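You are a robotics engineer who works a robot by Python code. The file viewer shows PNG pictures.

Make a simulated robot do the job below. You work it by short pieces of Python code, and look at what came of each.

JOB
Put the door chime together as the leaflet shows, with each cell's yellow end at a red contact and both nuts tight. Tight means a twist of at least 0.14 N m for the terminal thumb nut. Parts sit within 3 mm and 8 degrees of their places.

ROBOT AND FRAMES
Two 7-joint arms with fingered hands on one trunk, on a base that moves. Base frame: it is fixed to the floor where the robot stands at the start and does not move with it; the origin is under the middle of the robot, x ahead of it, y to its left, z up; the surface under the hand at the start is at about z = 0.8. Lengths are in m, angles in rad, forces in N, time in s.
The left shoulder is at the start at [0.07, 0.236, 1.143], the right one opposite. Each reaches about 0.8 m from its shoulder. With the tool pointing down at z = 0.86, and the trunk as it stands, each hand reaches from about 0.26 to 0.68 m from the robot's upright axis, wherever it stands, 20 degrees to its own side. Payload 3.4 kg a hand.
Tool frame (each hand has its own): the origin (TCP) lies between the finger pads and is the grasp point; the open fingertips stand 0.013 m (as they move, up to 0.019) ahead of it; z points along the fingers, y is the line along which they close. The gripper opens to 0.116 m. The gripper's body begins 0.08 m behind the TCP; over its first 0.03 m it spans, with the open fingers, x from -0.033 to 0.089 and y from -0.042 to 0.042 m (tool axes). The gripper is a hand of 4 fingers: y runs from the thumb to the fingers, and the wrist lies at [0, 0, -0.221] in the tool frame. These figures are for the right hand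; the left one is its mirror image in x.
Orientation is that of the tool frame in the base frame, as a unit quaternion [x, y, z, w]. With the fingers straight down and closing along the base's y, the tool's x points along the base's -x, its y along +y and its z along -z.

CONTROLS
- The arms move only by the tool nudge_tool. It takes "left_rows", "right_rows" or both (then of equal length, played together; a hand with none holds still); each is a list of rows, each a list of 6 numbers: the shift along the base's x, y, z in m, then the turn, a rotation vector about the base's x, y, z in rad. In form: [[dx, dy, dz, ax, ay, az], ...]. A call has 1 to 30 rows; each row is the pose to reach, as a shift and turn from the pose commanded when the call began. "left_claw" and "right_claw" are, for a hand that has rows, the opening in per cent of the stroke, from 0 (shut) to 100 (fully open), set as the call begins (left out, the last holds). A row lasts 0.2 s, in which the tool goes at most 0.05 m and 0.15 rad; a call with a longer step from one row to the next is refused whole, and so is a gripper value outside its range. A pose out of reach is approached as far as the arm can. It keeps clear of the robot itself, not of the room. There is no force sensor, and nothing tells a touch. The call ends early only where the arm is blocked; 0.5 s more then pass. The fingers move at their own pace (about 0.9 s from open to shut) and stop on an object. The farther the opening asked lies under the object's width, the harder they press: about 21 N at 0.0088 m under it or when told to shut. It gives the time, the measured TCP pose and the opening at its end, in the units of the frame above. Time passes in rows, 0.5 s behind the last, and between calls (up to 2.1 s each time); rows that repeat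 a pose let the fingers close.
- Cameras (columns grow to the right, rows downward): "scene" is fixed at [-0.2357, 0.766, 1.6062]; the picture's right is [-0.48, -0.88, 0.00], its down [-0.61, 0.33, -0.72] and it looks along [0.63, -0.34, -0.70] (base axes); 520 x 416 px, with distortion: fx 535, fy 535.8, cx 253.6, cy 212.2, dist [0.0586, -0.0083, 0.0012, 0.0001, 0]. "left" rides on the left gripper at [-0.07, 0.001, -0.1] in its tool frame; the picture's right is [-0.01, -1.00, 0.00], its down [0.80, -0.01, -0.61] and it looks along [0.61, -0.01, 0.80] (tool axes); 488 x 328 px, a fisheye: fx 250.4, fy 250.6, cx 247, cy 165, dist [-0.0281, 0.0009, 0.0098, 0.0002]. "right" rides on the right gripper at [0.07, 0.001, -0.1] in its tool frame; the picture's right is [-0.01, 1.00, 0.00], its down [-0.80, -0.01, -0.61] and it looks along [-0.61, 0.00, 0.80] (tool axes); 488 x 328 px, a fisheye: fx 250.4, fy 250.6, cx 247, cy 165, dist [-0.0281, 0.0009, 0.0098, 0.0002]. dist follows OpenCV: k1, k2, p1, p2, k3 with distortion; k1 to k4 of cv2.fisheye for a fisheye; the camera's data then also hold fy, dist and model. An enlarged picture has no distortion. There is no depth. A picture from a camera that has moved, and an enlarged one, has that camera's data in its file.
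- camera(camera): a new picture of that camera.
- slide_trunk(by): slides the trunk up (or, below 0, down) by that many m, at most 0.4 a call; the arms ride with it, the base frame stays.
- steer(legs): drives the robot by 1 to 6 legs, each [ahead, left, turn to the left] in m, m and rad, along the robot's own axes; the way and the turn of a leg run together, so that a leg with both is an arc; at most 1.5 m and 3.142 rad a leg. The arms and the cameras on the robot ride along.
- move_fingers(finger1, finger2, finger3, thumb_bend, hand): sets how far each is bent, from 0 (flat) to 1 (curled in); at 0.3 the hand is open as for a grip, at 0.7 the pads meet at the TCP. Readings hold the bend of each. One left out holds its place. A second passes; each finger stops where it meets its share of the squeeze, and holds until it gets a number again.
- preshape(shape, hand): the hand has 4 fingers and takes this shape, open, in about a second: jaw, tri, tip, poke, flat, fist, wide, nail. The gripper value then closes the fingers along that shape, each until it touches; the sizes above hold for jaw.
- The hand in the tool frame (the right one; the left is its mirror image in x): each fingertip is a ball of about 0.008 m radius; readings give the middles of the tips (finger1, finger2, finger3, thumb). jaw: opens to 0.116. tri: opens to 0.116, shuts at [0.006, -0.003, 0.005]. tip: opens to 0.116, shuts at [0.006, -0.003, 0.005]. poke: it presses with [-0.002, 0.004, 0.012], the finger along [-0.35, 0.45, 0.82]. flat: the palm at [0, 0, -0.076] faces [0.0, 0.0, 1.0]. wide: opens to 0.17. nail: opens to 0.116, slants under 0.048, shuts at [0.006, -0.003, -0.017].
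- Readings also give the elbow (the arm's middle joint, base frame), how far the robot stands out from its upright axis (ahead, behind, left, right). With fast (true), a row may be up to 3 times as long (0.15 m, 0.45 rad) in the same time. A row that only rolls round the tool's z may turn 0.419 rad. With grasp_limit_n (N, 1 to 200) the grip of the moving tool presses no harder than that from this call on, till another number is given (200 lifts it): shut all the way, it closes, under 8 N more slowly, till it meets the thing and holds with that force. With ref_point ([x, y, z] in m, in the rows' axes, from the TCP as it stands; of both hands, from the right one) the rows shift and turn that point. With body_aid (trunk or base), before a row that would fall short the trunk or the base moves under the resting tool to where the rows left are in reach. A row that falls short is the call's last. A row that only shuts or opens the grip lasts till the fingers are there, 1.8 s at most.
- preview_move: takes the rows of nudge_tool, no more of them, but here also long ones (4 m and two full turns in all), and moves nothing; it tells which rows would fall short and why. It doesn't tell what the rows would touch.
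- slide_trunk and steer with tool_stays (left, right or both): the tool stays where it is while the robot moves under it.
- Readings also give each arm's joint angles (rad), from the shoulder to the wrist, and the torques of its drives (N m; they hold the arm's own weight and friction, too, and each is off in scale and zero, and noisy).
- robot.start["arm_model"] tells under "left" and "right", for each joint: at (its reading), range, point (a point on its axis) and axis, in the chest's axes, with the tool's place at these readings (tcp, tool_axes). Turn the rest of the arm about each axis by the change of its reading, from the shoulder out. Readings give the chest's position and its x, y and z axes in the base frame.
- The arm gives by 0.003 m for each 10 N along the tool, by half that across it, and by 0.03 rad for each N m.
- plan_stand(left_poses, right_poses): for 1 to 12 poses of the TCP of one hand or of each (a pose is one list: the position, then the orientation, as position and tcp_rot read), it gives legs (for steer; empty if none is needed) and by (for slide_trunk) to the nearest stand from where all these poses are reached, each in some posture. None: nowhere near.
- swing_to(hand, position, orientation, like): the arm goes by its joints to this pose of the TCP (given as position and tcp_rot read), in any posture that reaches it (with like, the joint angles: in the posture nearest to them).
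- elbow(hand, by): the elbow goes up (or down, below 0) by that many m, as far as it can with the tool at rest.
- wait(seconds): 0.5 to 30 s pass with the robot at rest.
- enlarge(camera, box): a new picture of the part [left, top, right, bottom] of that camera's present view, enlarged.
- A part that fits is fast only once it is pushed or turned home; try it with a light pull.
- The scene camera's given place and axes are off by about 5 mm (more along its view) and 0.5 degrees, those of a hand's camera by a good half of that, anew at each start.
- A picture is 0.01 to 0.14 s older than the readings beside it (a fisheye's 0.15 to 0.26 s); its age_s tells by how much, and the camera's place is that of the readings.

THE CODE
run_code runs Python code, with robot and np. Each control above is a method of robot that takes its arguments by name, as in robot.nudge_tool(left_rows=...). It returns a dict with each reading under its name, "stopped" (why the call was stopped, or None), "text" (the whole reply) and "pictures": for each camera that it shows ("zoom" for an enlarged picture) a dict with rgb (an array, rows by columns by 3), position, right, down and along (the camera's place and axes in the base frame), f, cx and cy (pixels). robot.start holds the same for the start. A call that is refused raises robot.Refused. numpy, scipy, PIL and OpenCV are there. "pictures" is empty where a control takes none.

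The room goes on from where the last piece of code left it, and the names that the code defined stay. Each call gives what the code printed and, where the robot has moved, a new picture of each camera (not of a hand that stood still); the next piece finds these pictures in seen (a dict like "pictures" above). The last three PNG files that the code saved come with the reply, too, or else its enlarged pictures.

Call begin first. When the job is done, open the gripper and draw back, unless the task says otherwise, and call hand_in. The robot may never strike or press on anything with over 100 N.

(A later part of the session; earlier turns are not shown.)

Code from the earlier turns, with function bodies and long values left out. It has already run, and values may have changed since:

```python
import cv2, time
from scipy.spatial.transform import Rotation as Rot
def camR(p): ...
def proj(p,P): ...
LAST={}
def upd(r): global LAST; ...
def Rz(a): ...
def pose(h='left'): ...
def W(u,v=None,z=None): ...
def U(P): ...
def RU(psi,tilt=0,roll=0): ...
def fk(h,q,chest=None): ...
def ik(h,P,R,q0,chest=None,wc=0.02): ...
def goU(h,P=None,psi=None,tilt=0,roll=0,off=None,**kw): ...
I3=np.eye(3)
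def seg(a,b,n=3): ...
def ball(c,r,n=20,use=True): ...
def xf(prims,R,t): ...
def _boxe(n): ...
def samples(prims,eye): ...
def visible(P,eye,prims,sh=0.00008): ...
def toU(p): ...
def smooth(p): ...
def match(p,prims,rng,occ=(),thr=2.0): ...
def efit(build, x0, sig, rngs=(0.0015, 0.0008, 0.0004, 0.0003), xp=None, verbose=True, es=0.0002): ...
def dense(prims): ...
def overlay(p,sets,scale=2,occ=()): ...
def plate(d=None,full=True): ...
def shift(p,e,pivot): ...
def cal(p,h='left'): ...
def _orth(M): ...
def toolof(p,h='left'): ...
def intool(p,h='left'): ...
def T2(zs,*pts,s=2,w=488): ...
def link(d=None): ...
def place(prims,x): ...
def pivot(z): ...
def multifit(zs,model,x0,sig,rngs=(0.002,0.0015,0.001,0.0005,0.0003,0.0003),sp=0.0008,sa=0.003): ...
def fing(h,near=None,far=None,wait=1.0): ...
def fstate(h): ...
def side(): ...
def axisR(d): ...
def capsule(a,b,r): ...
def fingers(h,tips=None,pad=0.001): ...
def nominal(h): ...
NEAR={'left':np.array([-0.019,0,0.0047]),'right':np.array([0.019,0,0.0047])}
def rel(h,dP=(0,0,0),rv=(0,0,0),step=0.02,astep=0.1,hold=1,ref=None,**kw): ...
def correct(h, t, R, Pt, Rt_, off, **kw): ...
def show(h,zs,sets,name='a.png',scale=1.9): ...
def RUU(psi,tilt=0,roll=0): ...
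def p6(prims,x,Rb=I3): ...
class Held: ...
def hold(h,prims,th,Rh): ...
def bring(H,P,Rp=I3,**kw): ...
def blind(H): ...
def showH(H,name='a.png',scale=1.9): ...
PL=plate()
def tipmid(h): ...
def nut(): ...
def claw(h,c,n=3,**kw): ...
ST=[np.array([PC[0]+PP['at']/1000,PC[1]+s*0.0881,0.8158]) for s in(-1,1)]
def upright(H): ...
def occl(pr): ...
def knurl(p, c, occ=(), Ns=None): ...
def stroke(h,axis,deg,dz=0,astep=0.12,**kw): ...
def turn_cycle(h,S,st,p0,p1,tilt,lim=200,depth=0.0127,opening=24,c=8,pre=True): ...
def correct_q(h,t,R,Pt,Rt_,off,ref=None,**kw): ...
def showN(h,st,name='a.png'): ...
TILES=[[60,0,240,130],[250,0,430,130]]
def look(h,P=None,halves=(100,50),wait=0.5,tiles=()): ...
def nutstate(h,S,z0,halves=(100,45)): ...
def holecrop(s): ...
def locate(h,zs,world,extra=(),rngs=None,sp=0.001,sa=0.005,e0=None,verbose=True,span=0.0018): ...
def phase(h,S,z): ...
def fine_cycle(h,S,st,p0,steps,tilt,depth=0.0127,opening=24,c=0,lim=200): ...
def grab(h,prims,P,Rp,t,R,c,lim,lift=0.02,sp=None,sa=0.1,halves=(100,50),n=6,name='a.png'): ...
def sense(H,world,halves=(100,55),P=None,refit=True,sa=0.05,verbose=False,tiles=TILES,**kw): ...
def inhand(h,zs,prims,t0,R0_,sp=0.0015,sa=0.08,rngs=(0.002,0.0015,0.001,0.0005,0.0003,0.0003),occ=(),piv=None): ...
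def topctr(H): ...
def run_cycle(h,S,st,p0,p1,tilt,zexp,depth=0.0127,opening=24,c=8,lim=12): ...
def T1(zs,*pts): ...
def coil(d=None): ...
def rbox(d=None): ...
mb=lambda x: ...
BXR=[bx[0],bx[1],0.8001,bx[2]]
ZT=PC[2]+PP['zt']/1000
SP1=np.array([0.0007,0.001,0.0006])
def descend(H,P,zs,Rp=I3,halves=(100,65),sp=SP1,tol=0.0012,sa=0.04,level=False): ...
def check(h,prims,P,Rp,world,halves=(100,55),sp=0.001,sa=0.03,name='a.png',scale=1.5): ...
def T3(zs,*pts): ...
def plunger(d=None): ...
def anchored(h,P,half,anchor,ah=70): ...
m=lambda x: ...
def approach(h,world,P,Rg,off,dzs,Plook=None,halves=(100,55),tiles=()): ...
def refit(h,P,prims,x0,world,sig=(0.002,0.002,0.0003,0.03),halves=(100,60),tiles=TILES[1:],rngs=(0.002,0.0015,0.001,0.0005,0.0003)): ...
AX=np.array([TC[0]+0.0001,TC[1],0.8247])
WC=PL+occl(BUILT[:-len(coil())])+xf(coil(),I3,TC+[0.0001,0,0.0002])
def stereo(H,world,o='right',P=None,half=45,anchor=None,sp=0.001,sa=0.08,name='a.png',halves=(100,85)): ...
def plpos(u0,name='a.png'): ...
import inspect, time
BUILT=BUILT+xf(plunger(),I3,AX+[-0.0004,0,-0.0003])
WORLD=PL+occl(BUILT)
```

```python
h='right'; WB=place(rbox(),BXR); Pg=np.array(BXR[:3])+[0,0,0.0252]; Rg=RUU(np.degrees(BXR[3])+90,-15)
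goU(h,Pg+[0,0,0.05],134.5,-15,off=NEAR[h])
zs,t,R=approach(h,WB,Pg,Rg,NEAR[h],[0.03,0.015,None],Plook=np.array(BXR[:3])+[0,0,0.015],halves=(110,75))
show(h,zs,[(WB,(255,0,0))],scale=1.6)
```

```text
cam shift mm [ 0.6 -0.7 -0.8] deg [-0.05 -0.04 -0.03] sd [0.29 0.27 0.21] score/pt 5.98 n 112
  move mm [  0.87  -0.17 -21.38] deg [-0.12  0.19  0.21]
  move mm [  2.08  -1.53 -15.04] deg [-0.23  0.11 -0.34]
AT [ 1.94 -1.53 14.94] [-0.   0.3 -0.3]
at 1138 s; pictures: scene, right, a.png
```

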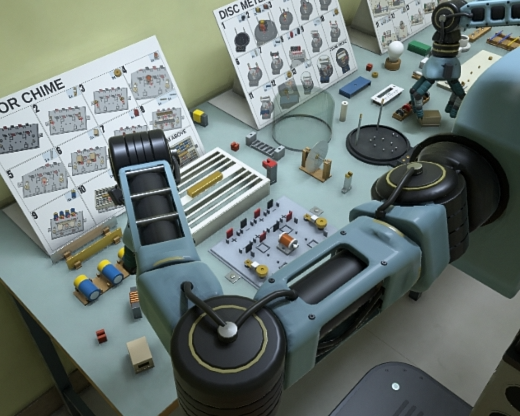

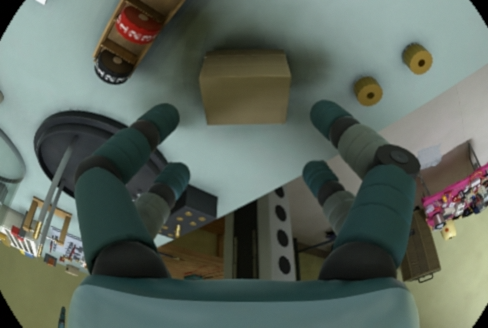

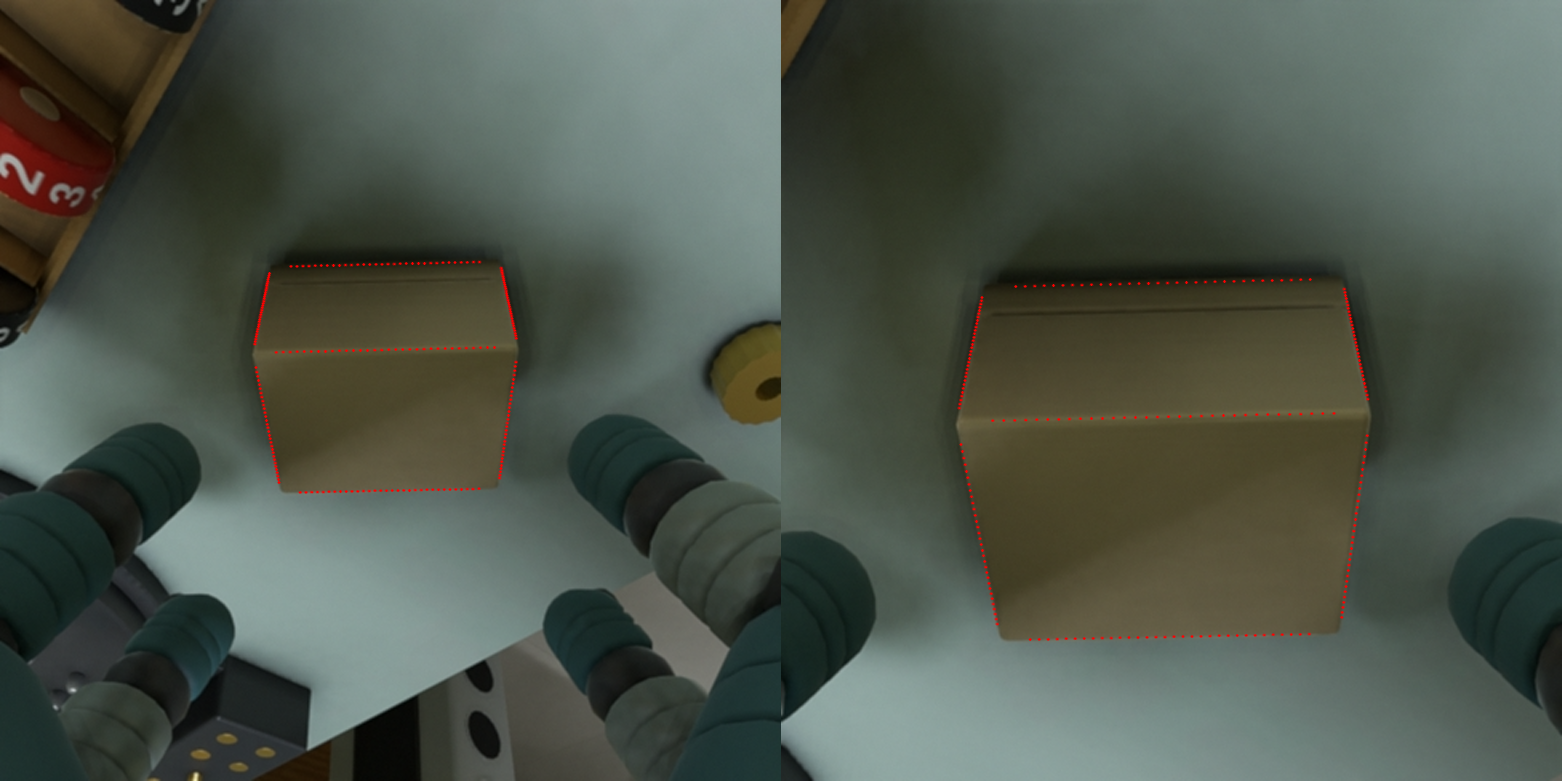

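```python
zs,t,R=approach(h,WB,Pg,Rg,NEAR[h],[0.006,0.0,None],Plook=np.array(BXR[:3])+[0,0,0.015],halves=(110,85))
show(h,zs,[(WB,(255,0,0))],name='b.png',scale=1.3)
e=t+R@NEAR[h]-Pg
if np.linalg.norm(e)>0.0012:
    zs,t,R=approach(h,WB,Pg,Rg,NEAR[h],[0.0,None],Plook=np.array(BXR[:3])+[0,0,0.015],halves=(110,85))
H=grab(h,rbox(),BXR[:3],Rz(np.degrees(BXR[3])),t,R,27,12,lift=0.02,halves=(120,90))
```

```text
cam shift mm [ 0.8 -0.7 -0.9] deg [ 0.02  0.05 -0.07] sd [0.17 0.17 0.15] score/pt 6.44 n 112
  move mm [-1.93  1.54 -8.97] deg [ 0.02 -0.25  0.32]
  move mm [ 0.15  0.89 -6.51] deg [0.18 0.23 0.02]
AT [0.41 1.01 0.11] [-0.  -0.2 -0.1]
expect [25.9096  1.0451 29.0557]
w 0.0347 [0.56, 0.67, 0.67, 0.56] [[19.7, 29.2, 4.8], [-19.7, 13.0, 1.7], [-19.4, -13.9, 0.9], [18.1, -27.5, 4.1]]
w 0.0347 [0.56, 0.67, 0.67, 0.56] [[19.7, 29.2, 4.8], [-19.7, 13.0, 1.7], [-19.4, -13.9, 0.9], [18.1, -27.5, 4.1]]
  in hand mm [26.3   0.45 28.73] slid [-0.01 -0.09 -0.2 ] turned deg [0.7 1.  0.1] sd [0.3 0.2 0.2]
rpy [-0.6143 -0.56   44.4537]
at 1145 s; pictures: scene, right, b.png, a.png
```

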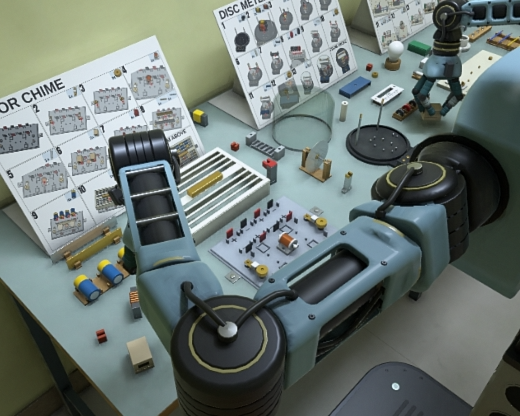

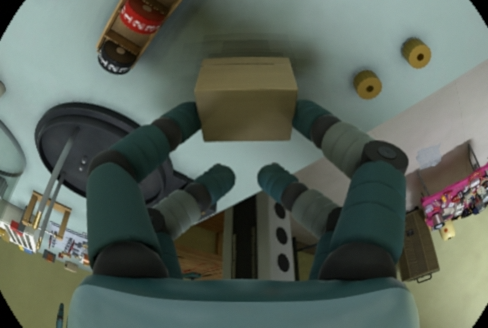

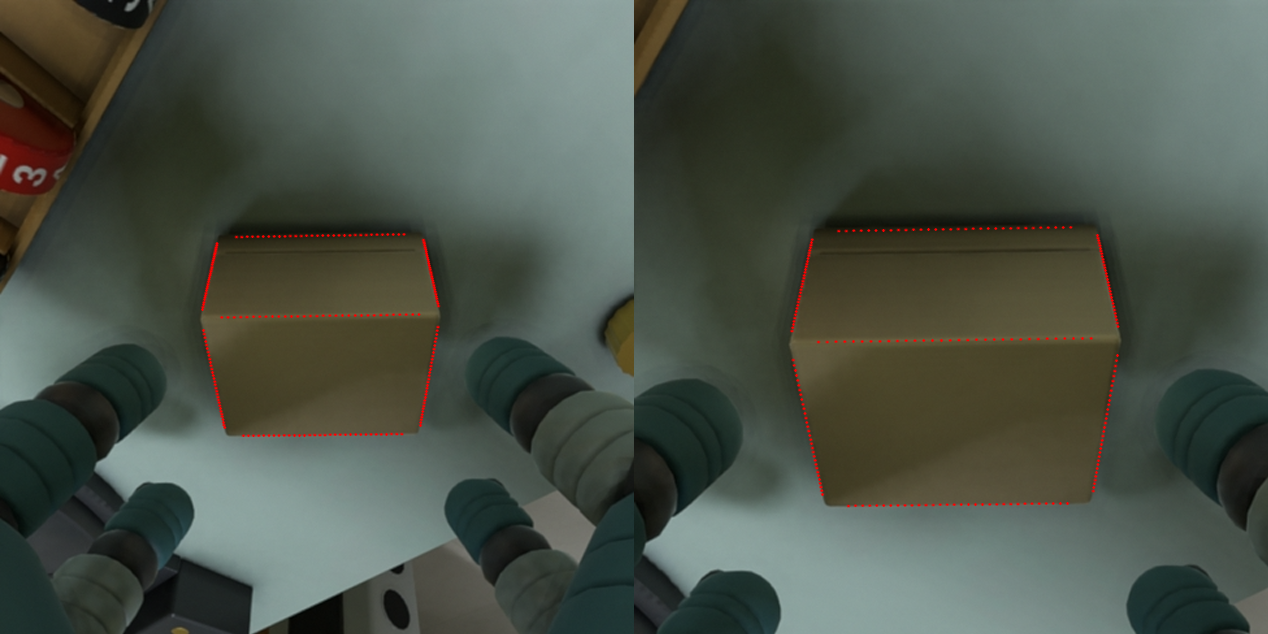

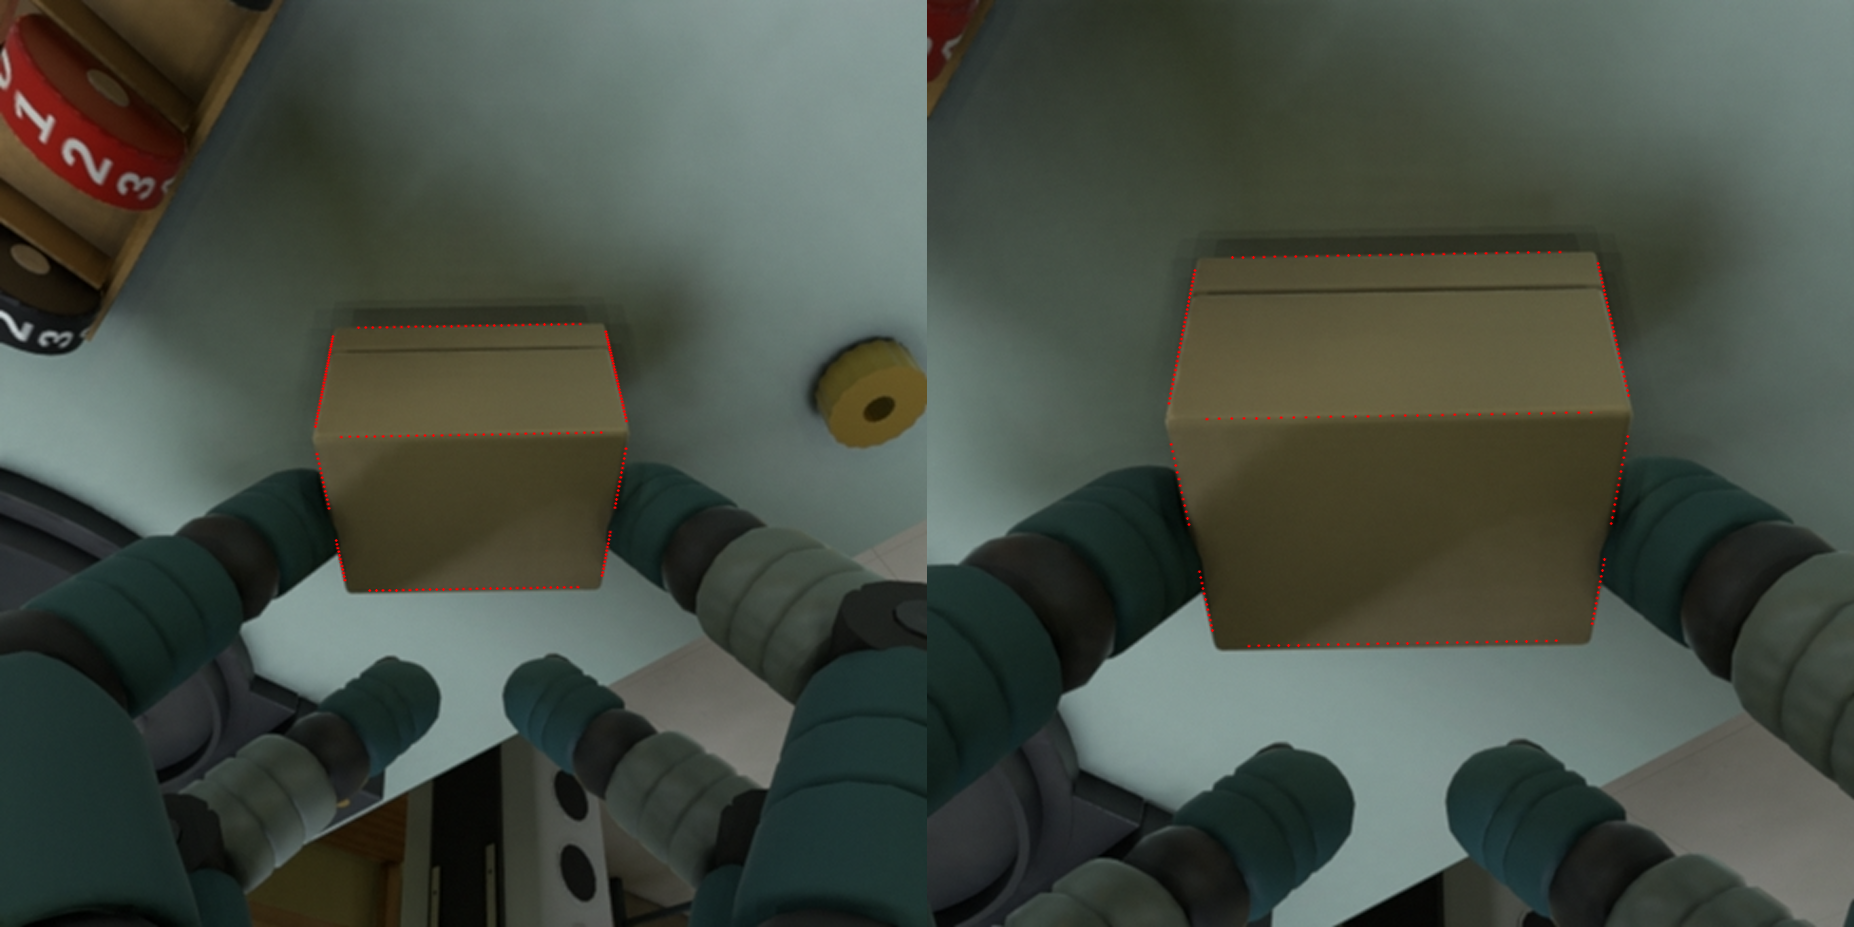

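```python
TB=np.array([0.4537,0.2376-0.042,ZT]); RB=Rz(180)
rel(h,[0,0,0.11],step=0.015)
goU(h,[0.44,-0.15,0.975],160,-15,step=0.025); goU(h,[0.44,0.05,0.96],220,-15,step=0.025); goU(h,TB+[0,0,0.11],270,-15,off=NEAR[h],step=0.025)
print(LAST['right_joint angles'])
blind(H); bring(H,TB+[0,0,0.04],RB,step=0.01)
sense(H,WORLD,halves=(130,90),sp=SP1,verbose=True); showH(H,scale=1.6)
```

```text
go err mm [1.1 2.9 1.4] deg [ 0.2 -0.4 -0.1]
  go err mm [-2.8  0.4 -2.1] deg [-0.4  0.   0.5]
[1.513, -0.021, -1.676, 1.59, -1.621, 1.733, -1.534]
  move mm [  2.34  -1.8  -42.73] deg [-0.46 -0.71 -0.25]
  in hand mm [25.97  0.36 28.77] slid [-0.1  -0.21 -0.03] turned deg [-0.2 -0.5  0.3] sd [0.4 0.3 0.3]
  cam shift mm [ 0.4  1.5 -0.2] deg [ 0.33 -0.4   0.25] sd [0.08 0.11 0.09] score/pt 6.75 n 804
PART at [454.6  195.88 848.07] rpy [ -0.1   0.6 179.7]
at 1157 s; pictures: scene, right, a.png
```

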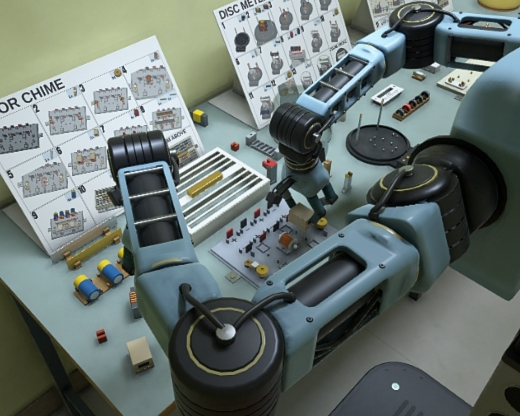

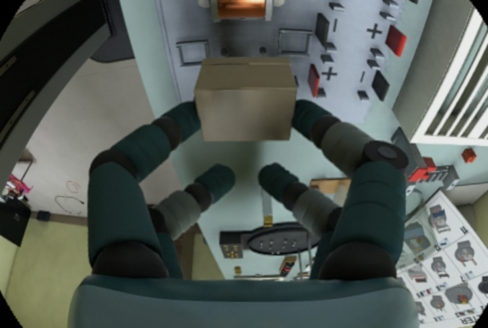

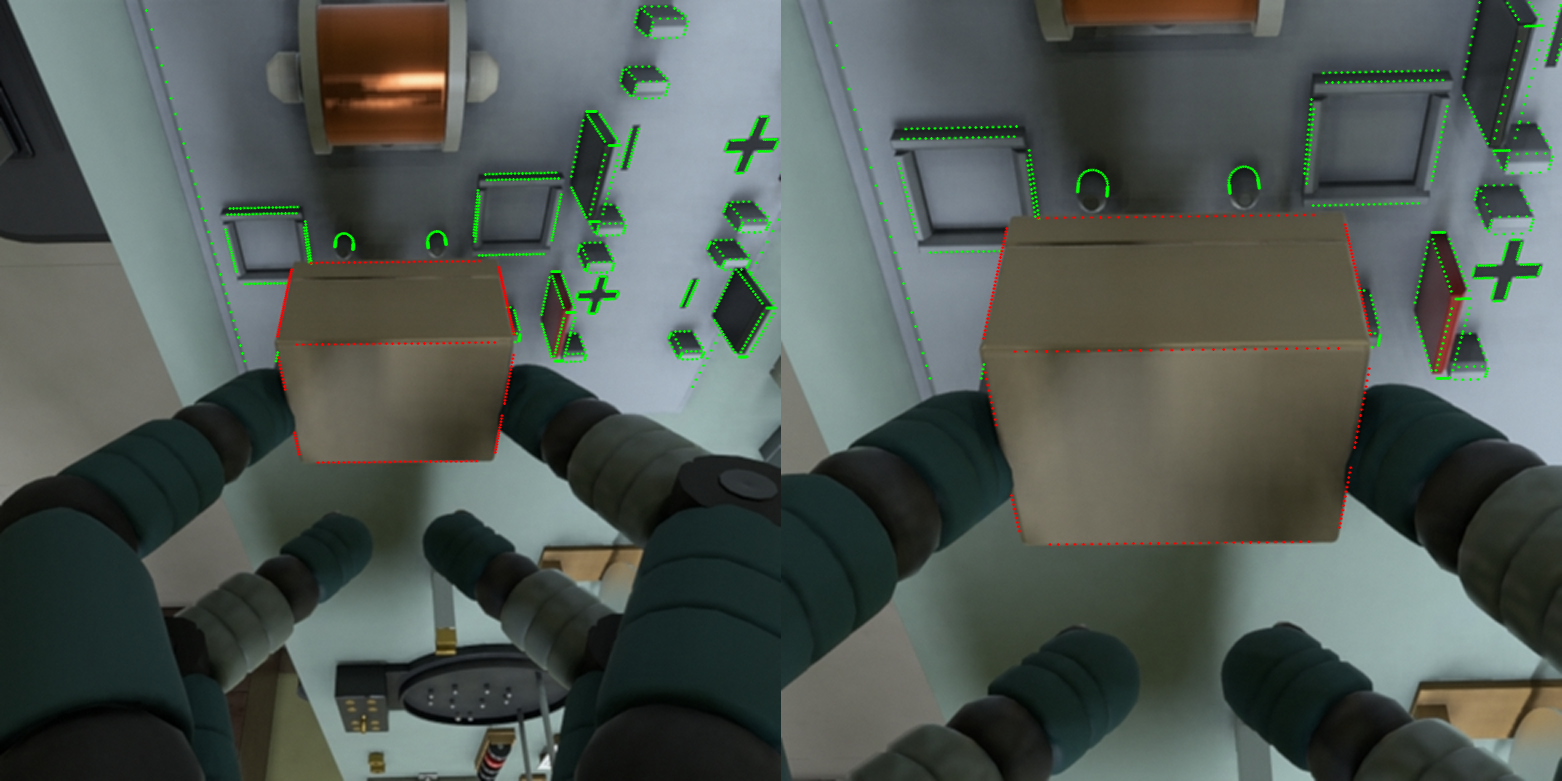

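```python
for dz in (0.02,0.012,0.009):
    bring(H,TB+[0,0,dz],RB,step=0.004); sense(H,WORLD,halves=(130,90),sp=SP1,sa=0.03)
showH(H,scale=1.6)
```

```text
move mm [ -0.9   -0.28 -21.77] deg [-0.13  0.62  0.29]
  in hand mm [26.51  0.67 28.73] slid [0.2  0.1  0.06] turned deg [-0.6  0.8 -0.3] sd [0.3 0.2 0.2]
PART at [454.26 195.38 824.04] rpy [  -0.3    0.7 -179.2]
  move mm [-0.56  0.22 -5.74] deg [-0.29  0.73 -0.75]
  in hand mm [26.51  0.6  28.79] slid [0.   0.   0.06] turned deg [ 0.2 -0.  -0. ] sd [0.4 0.2 0.2]
PART at [452.91 196.07 818.83] rpy [  -0.1   -0.4 -179.9]
  move mm [ 0.79 -0.47 -3.53] deg [-0.11 -0.39 -0.07]
  in hand mm [26.49  0.59 28.8 ] slid [-0.02  0.04  0.01] turned deg [ 0.1  0.  -0.1] sd [0.4 0.2 0.2]
PART at [454.15 194.06 816.04] rpy [  0.2  -0.8 179.5]
at 1162 s; pictures: scene, right, a.png
```

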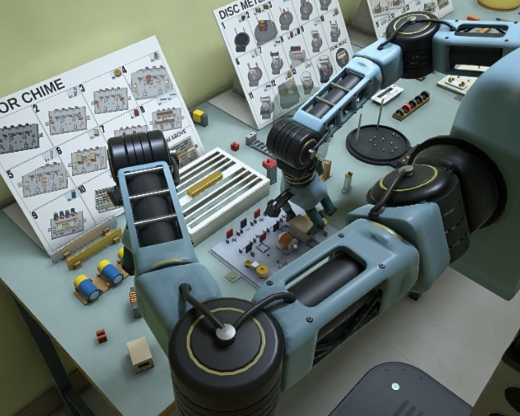

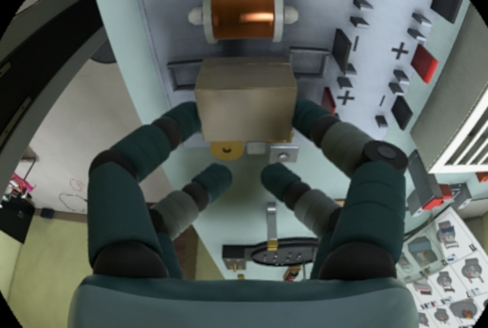

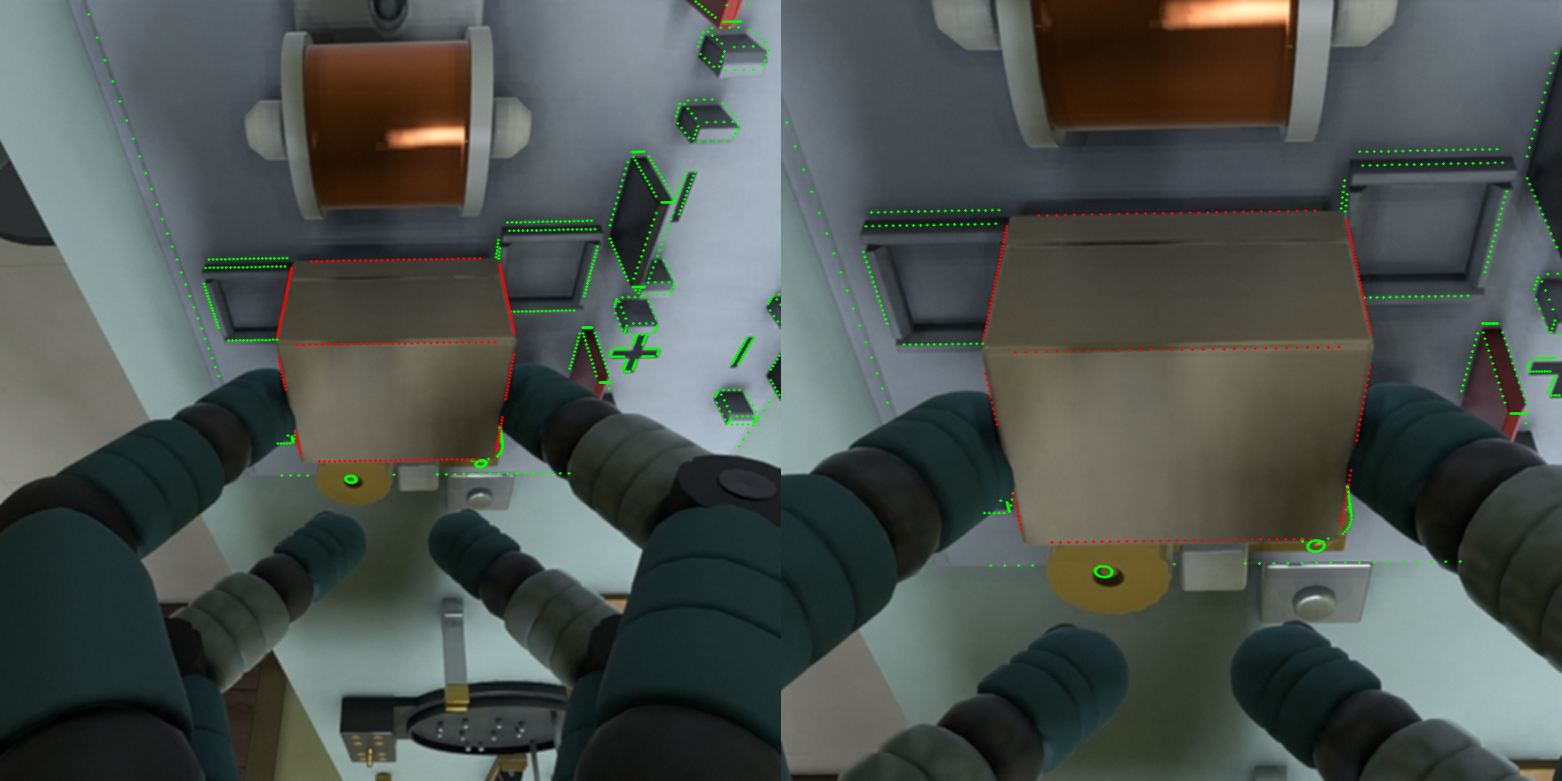

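```python
ELAST={'left':np.zeros(6),'right':np.zeros(6)}
def locate(h,zs,world,extra=(),rngs=None,sp=0.001,sa=0.005,e0=None,verbose=True,span=0.0021,K=4):
    piv=pivot(zs[0]); F=fingers(h)+list(extra)
    t,R=toolof(zs[0],h); oc=xf(F,R,t)
    def b(e): return [(shift(z,e,piv),world,oc) for z in zs]
    cR=camR(zs[0]); pre=[]
    for z in zs:
        P,D=samples(world,z['position']); v=visible(P,z['position'],list(world)+oc); uv=proj(z,P); Hh,Ww=z['rgb'].shape[:2]
        v&=(uv[:,0]>8)&(uv[:,0]<Ww-8)&(uv[:,1]>8)&(uv[:,1]<Hh-8)
        if v.sum()<3: continue
        P=P[v];D=D[v]; tt=proj(z,P+D*1e-4)-uv[v]; tt/=np.maximum(np.linalg.norm(tt,axis=1),1e-9)[:,None]
        if '_g' not in z:
            s=cv2.GaussianBlur(smooth(z),(0,0),1.0); z['_g']=(cv2.Sobel(s,cv2.CV_32F,1,0)/8,cv2.Sobel(s,cv2.CV_32F,0,1)/8)
        pre.append((z,P,np.c_[-tt[:,1],tt[:,0]]))
    def score(e):
        S=0
        for z,P,n in pre:
            uv=proj(shift(z,e,piv),P).astype(np.float32)[None]
            gx,gy=[cv2.remap(g,uv[...,0],uv[...,1],cv2.INTER_LINEAR)[0] for g in z['_g']]
            S+=np.minimum(np.linalg.norm(gx*n[:,:1]+gy*n[:,1:],axis=1),8).sum()
        return S
    dv=R@NEAR[h]+t-zs[0]['position']; dv/=np.linalg.norm(dv); a1=cR[0]; a2=np.cross(dv,a1)
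    g=np.arange(-span,span+1e-6,0.00035); cands=np.array([np.r_[a1*i+a2*j+dv*k,0,0,0] for i in g for j in g for k in (-0.0015,0,0.0015)])
    sc=np.array([score(e) for e in cands]); starts=[]
    for i in np.argsort(-sc):
        if all(np.linalg.norm(cands[i]-s)>0.0009 for s in starts): starts.append(cands[i])
        if len(starts)>=K: break
    L=[(s,(0.001,0.0008,0.0005,0.0003)) for s in starts]+[(s,(0.002,0.0013,0.0008,0.0005,0.0003)) for s in (np.zeros(6),ELAST[h])]+[(ELAST[h],(0.001,0.0008,0.0005,0.0003))]
    best=None
    for e0,rg in L:
        e,sd=efit(b,e0,[sp]*3+[sa]*3,rg,xp=np.zeros(6),verbose=False); s=score(e)
        if best is None or s>best[0]: best=(s,e,sd)
    s,e,sd=best; ELAST[h]=e; n=sum(len(p[1]) for p in pre)
    if verbose or np.linalg.norm(e[:3])>0.003: print('  cam shift mm',(e[:3]*1000).round(1),'deg',np.degrees(e[3:]).round(2),'sd',(sd[:3]*1000).round(2),'score/pt %.2f n %d'%(s/n,n))
    q=[shift(z,e,piv) for z in zs]; t,R=toolof(q[0],h); return q,t,R
WORLD=WC+xf(plunger(),I3,AX+[-0.0004,0,-0.0003])
t0=time.time(); sense(H,WORLD,halves=(130,90),sp=SP1,sa=0.03,verbose=True); print(time.time()-t0); showH(H,scale=1.6)
```

```text
in hand mm [26.49  0.66 28.81] slid [-0.01  0.02  0.01] turned deg [-0.1  0.  -0. ] sd [0.4 0.2 0.2]
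  cam shift mm [-0.7  2.7 -0.4] deg [-0.27 -0.18  0.25] sd [0.03 0.04 0.07] score/pt 6.65 n 985
PART at [453.8  195.02 815.86] rpy [  0.6  -0.4 179.5]
22.029927492141724
at 1163 s; pictures: scene, a.png
```

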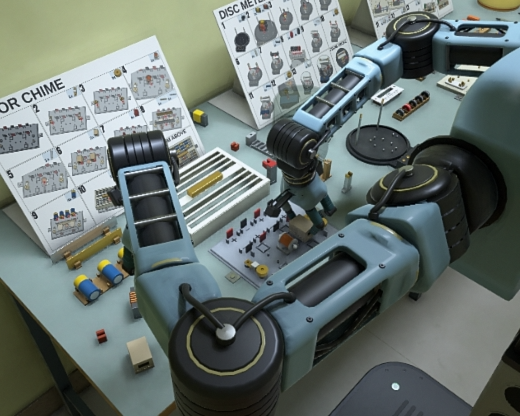

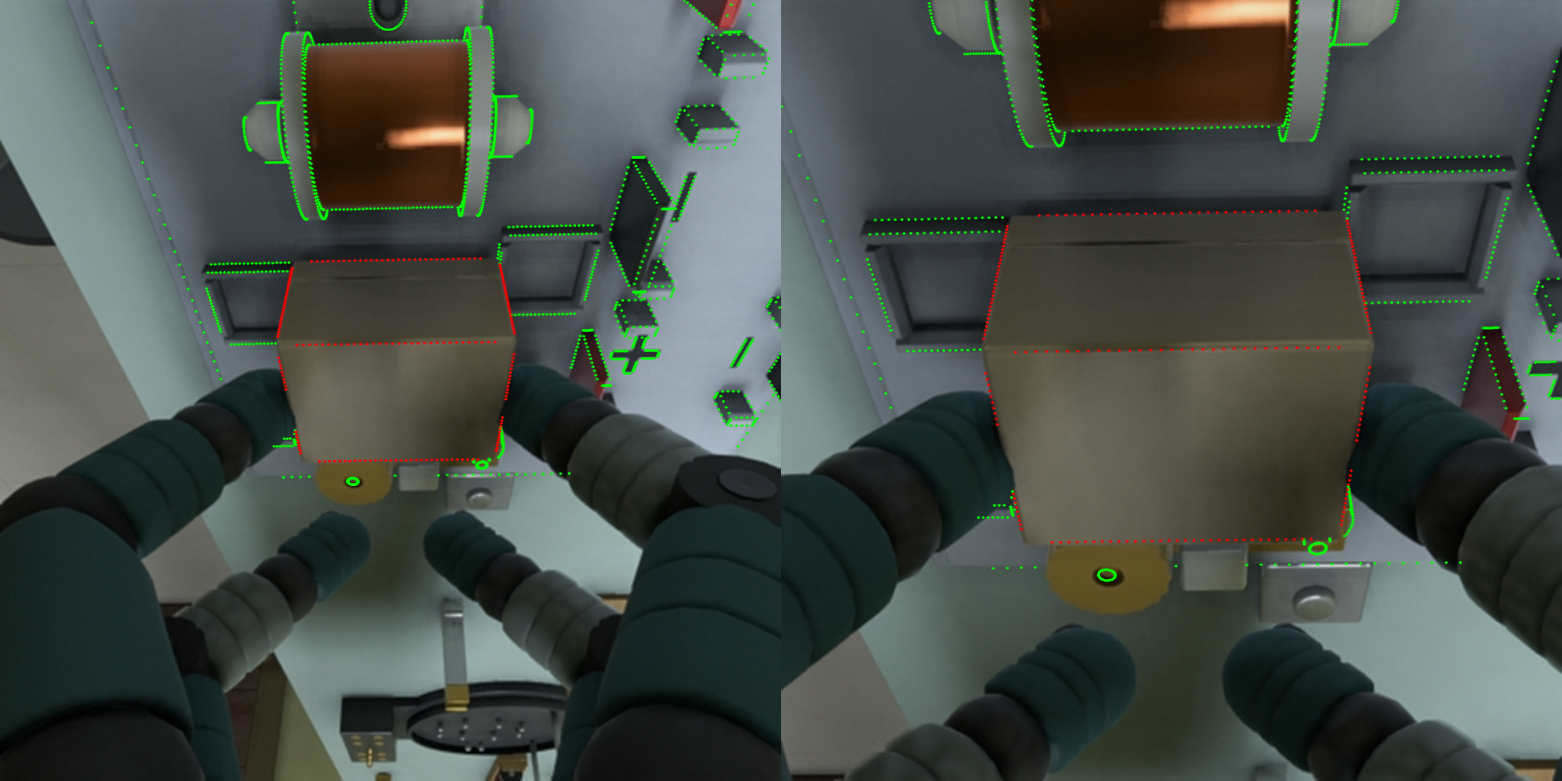

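```python
descend(H,TB,[0.0055,0.002],halves=(130,90)); showH(H,scale=1.4); print(np.round(LAST['right_joint torques'],2))
```

```text
d [-0.1   0.58 -4.06]
  in hand mm [26.61  0.62 28.77] slid [ 0.   -0.04 -0.01] turned deg [0.  0.3 0.1] sd [0.4 0.2 0.2]
PART at [453.84 195.98 811.83] rpy [  0.2  -0.6 179.3]
  d [-0.14 -0.38 -3.53]
  in hand mm [26.8   0.6  28.59] slid [ 0.08 -0.08 -0.14] turned deg [0.1 0.3 0.6] sd [0.4 0.3 0.3]
PART at [453.63 195.78 807.85] rpy [  0.   -0.3 178.8]
[ 8.94 -0.26  5.84  1.11 -0.2   0.29 -0.03]
at 1165 s; pictures: scene, right, a.png
```

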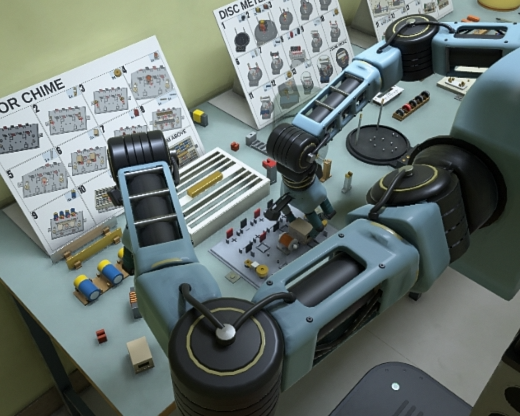

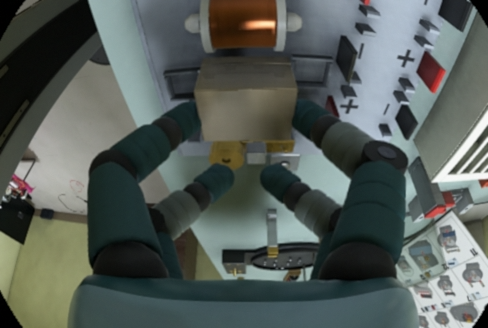

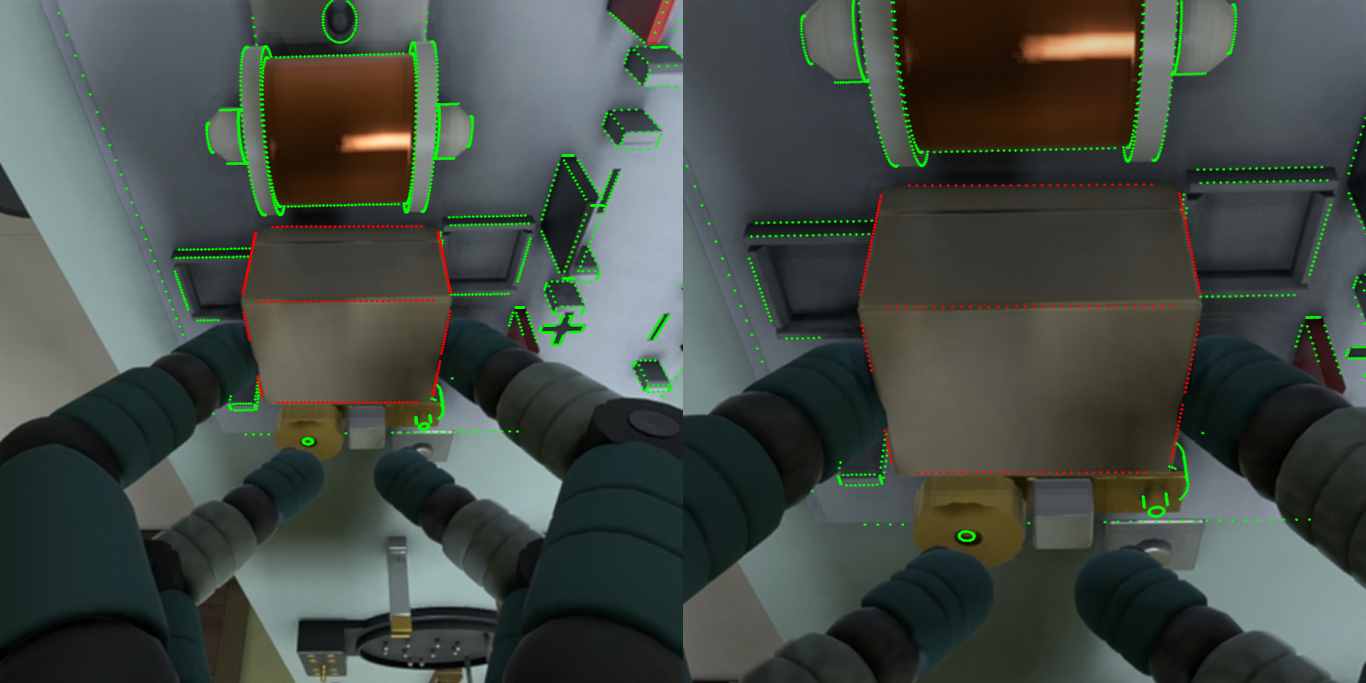

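```python
def tq(h): return np.round(LAST[h+'_joint torques'],2)
rel(h,[0,0,-0.002],step=0.001); print(tq(h))
rel(h,[0,0,-0.002],step=0.001,hold=2); print(tq(h))
sense(H,WORLD,halves=(130,90),sp=np.array([0.0007,0.001,0.0012]),sa=0.03); showH(H,'b.png',scale=1.2)
rel(h,[0,0,0.0045],step=0.0015,hold=2); print(tq(h))
sense(H,WORLD,halves=(130,90),sp=np.array([0.0007,0.001,0.0012]),sa=0.03); showH(H,scale=1.2)
```

```text
[ 7.61  0.06  5.81  1.   -0.18  0.03 -0.02]
[ 7.34 -0.37  4.8   1.47 -0.16 -0.42 -0.08]
  in hand mm [25.98  0.68 27.53] slid [-0.31 -0.   -1.23] turned deg [-0.4 -1.2 -0.7] sd [0.4 0.3 0.3]
  cam shift mm [ 1.   2.9 -1. ] deg [-0.28  0.05  0.26] sd [0.02 0.04 0.07] score/pt 6.68 n 1039
PART at [453.89 195.36 807.01] rpy [  1.   -0.1 179.5]
[10.4  -0.84  7.41  0.8  -0.3   0.34 -0.09]
  in hand mm [26.79  0.46 28.04] slid [ 0.28 -0.19  0.68] turned deg [0.2 1.4 0.3] sd [0.4 0.3 0.3]
PART at [453.92 195.61 807.49] rpy [  0.   -0.1 179.3]
at 1169 s; pictures: scene, b.png, a.png
```

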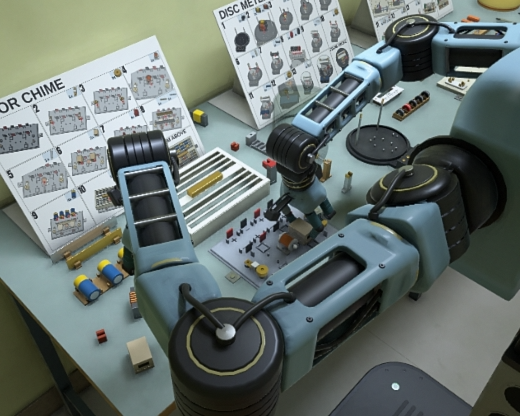

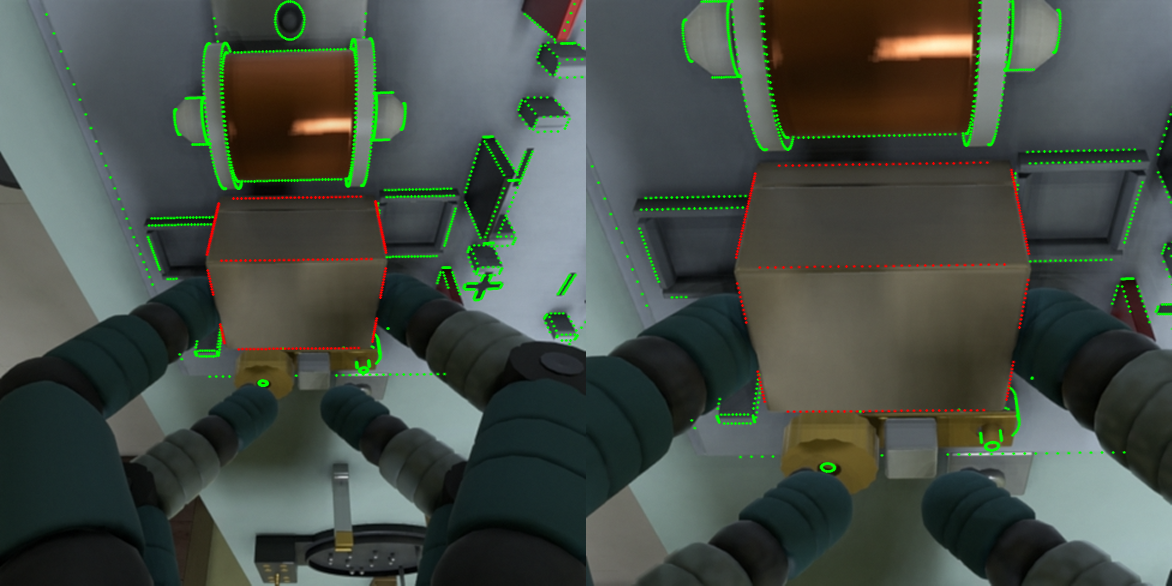

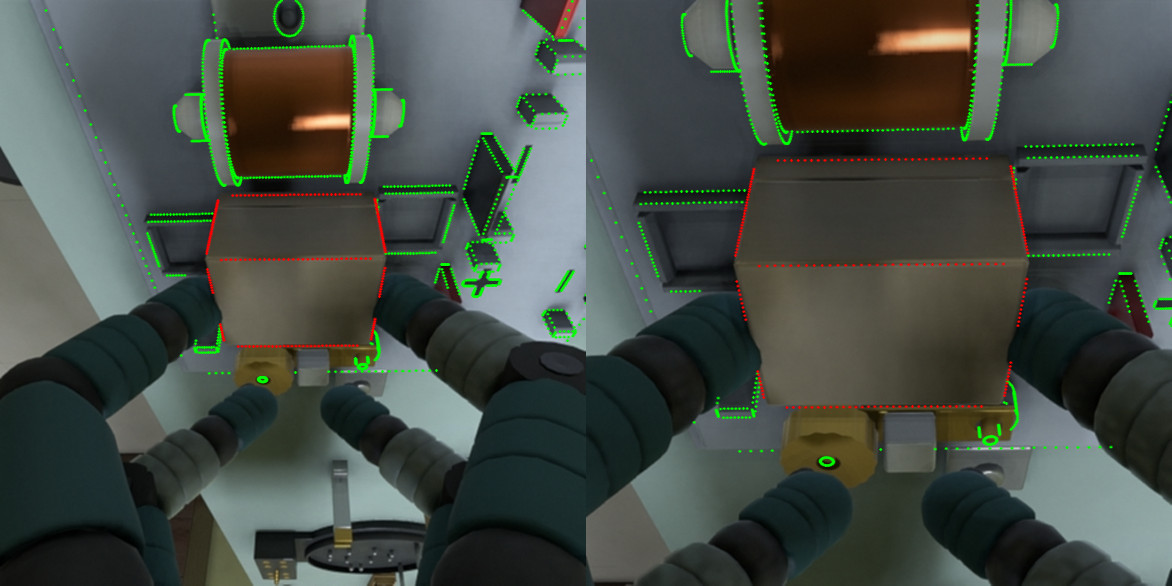

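```python
rel(h,[0,0,0.0025],step=0.0012,hold=2); print(tq(h))
sense(H,WORLD,halves=(130,90),sp=np.array([0.0007,0.001,0.002]),sa=0.03); showH(H,scale=1.2); print((H.t+H.R@NEAR[h])*1000)
```

```text
[ 8.44 -0.43  6.    1.04 -0.16  0.15 -0.05]
  in hand mm [26.67  0.63 28.52] slid [0.04 0.01 0.43] turned deg [-0.5 -0.4 -0.2] sd [0.4 0.2 0.3]
PART at [453.75 196.38 810.9 ] rpy [  0.3   0.3 179.6]
[453.2822 195.882  835.923 ]
at 1171 s; pictures: scene, right, a.png
```

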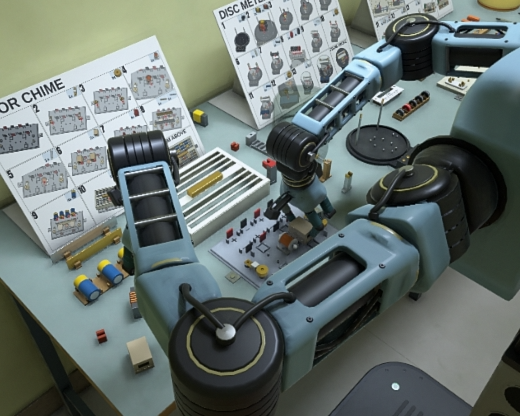

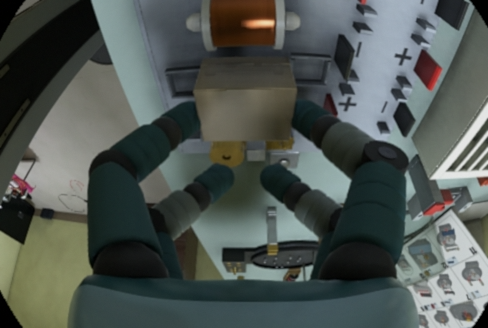

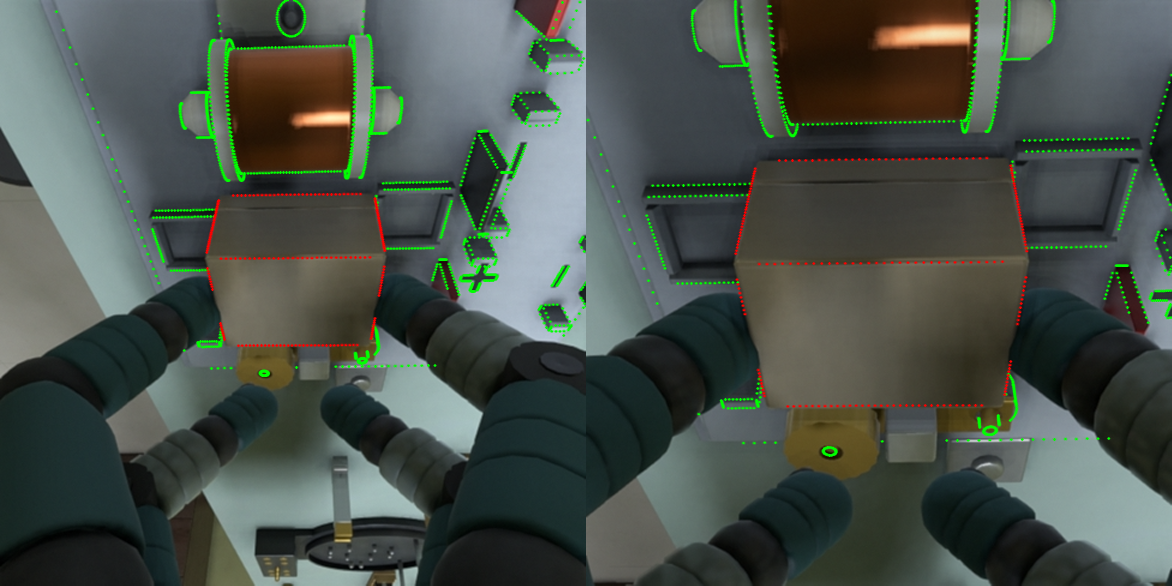

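```python
def tqa(h,n=4):
    L=[]
    for i in range(n): upd(robot.wait(seconds=0.5)); L.append(LAST[h+'_joint torques'])
    return np.mean(L,0)
def jac(h):
    q=np.array(LAST[h+'_joint angles']); p0,R0_=fk(h,q)[:2]; J=np.zeros((6,7))
    for i in range(7):
        dq=q.copy(); dq[i]+=1e-4; p,R=fk(h,dq)[:2]; J[:3,i]=(p-p0)/1e-4; J[3:,i]=Rot.from_matrix(R@R0_.T).as_rotvec()/1e-4
    return J
def force(h,t0,off=None,n=1):
    # force that the hand puts on the world (table axes), from the change of the drive torques
    tau=(tqa(h,n) if n>1 else np.array(LAST[h+'_joint torques']))-t0; J=jac(h); p,R=pose(h); r=R@(NEAR[h] if off is None else off)
    Jp=J[:3]+np.cross(J[3:].T,r).T; w=1/np.array([0.4,0.4,0.3,0.3,0.1,0.1,0.1])
    F=np.linalg.lstsq(Jp.T*w[:,None],tau*w,rcond=None)[0]; return U(F).round(1)
T0=tqa(h); print(T0.round(2))
rel(h,[0,-0.0006,-0.003],step=0.0015); print(force(h,T0))
for i in range(4):
    rel(h,[0,0,-0.0015],step=0.001); print(force(h,T0),(U(pose(h)[0])*1000).round(1))
sense(H,WORLD,halves=(130,90),sp=np.array([0.0007,0.001,0.002]),sa=0.03); showH(H,scale=1.2); print((H.t+H.R@NEAR[h])*1000)
```

```text
[ 8.85 -0.5   6.18  1.15 -0.21  0.18 -0.02]
[ 0.2 -0.1 -1.8]
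[-0.2 -0.1 -0. ] [453.6 176.7 841.4]
[-0.4 -0.2 -2.7] [453.4 176.8 840.9]
[-0.7 -0.2 -5.7] [453.1 176.8 841. ]
[-0.5  0.6 -9.3] [452.9 176.8 840.5]
  in hand mm [26.04  1.1  27.08] slid [-0.28  0.66 -1.55] turned deg [ 0.4 -0.9 -0.3] sd [0.3 0.3 0.3]
PART at [454.18 195.5  806.79] rpy [  0.8  -0.  179.7]
[453.1824 195.0667 830.2533]
at 1177 s; pictures: scene, right, a.png
```

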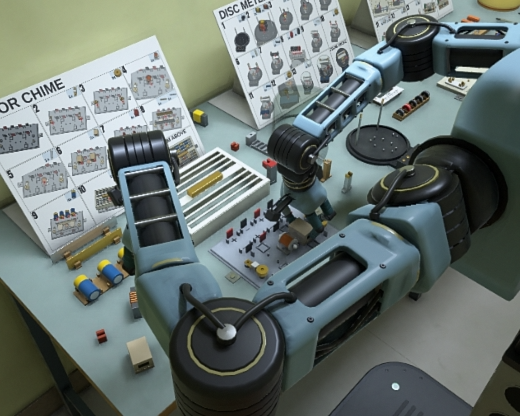

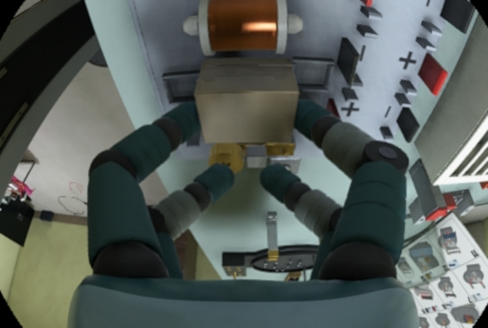

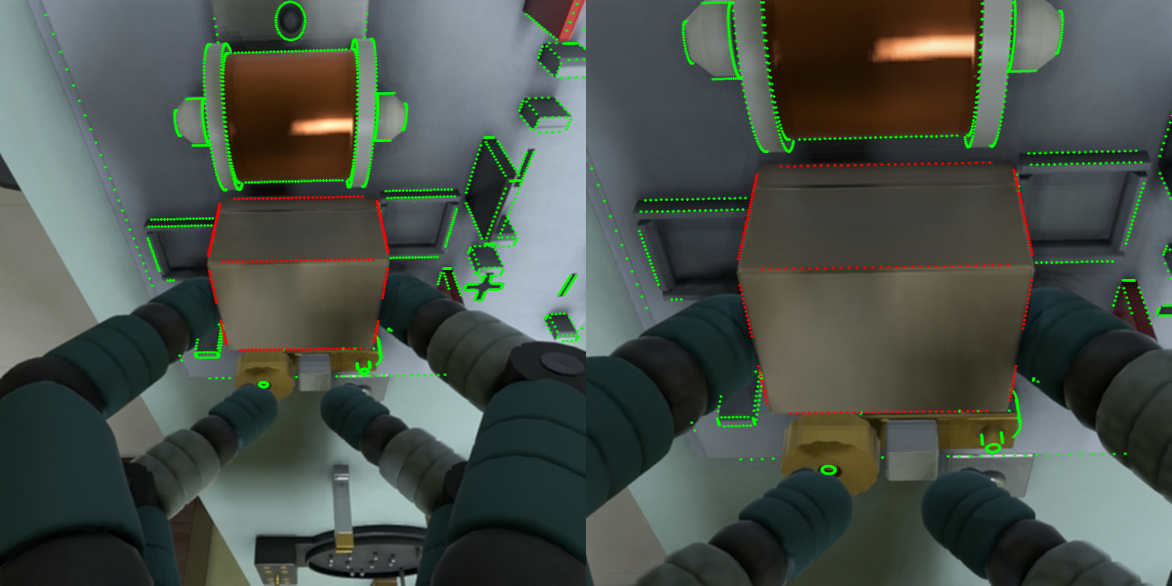

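```python
def zto(h,T0,Fz,step=0.0012,nmax=10,off=None):
    F=force(h,T0,off); s=np.sign(Fz-F[2]); tot=0
    for i in range(nmax):
        rel(h,[0,0,s*step],step=step); tot+=s*step; F=force(h,T0,off); print('   %.1f'%(tot*1000),F,(U(pose(h)[0])*1000).round(1))
        if s*(F[2]-Fz)>=0: return True
    return False
zto(h,T0,-11,nmax=2)
zto(h,T0,2.5,nmax=8)
sense(H,WORLD,halves=(130,90),sp=np.array([0.0007,0.001,0.002]),sa=0.03); showH(H,scale=1.2)
```

```text
-1.2 [ -0.4   1.3 -10.5] [454.  177.6 839.9]
   -2.4 [ -0.5   1.6 -11.7] [454.4 177.7 839.3]
   1.2 [ 0.1 -0.1 -6.5] [454.5 177.5 839.2]
   2.4 [-0.9 -0.1 -4.4] [454.4 177.4 839.5]
   3.6 [-1.  -0.5 -4.6] [454.3 177.4 839.6]
   4.8 [ 0.3 -0.5 -1.4] [452.8 177.7 838.7]
   6.0 [ 0.2 -0.6  0.5] [453.1 177.7 839.1]
   7.2 [ 0.3 -1.2  0.8] [453.1 174.8 841.4]
   8.4 [ 0.2 -0.9  0.6] [454.7 175.6 841.1]
   9.6 [ 0.1 -0.5  1.7] [453.3 175.4 843.5]
  in hand mm [27.16  1.16 26.73] slid [ 0.06 -0.02  0.03] turned deg [-0.1  2.8  0.3] sd [0.4 0.2 0.2]
PART at [454.32 195.72 810.49] rpy [ -1.7  -0.1 179.5]
at 1183 s; pictures: scene, right, a.png
```

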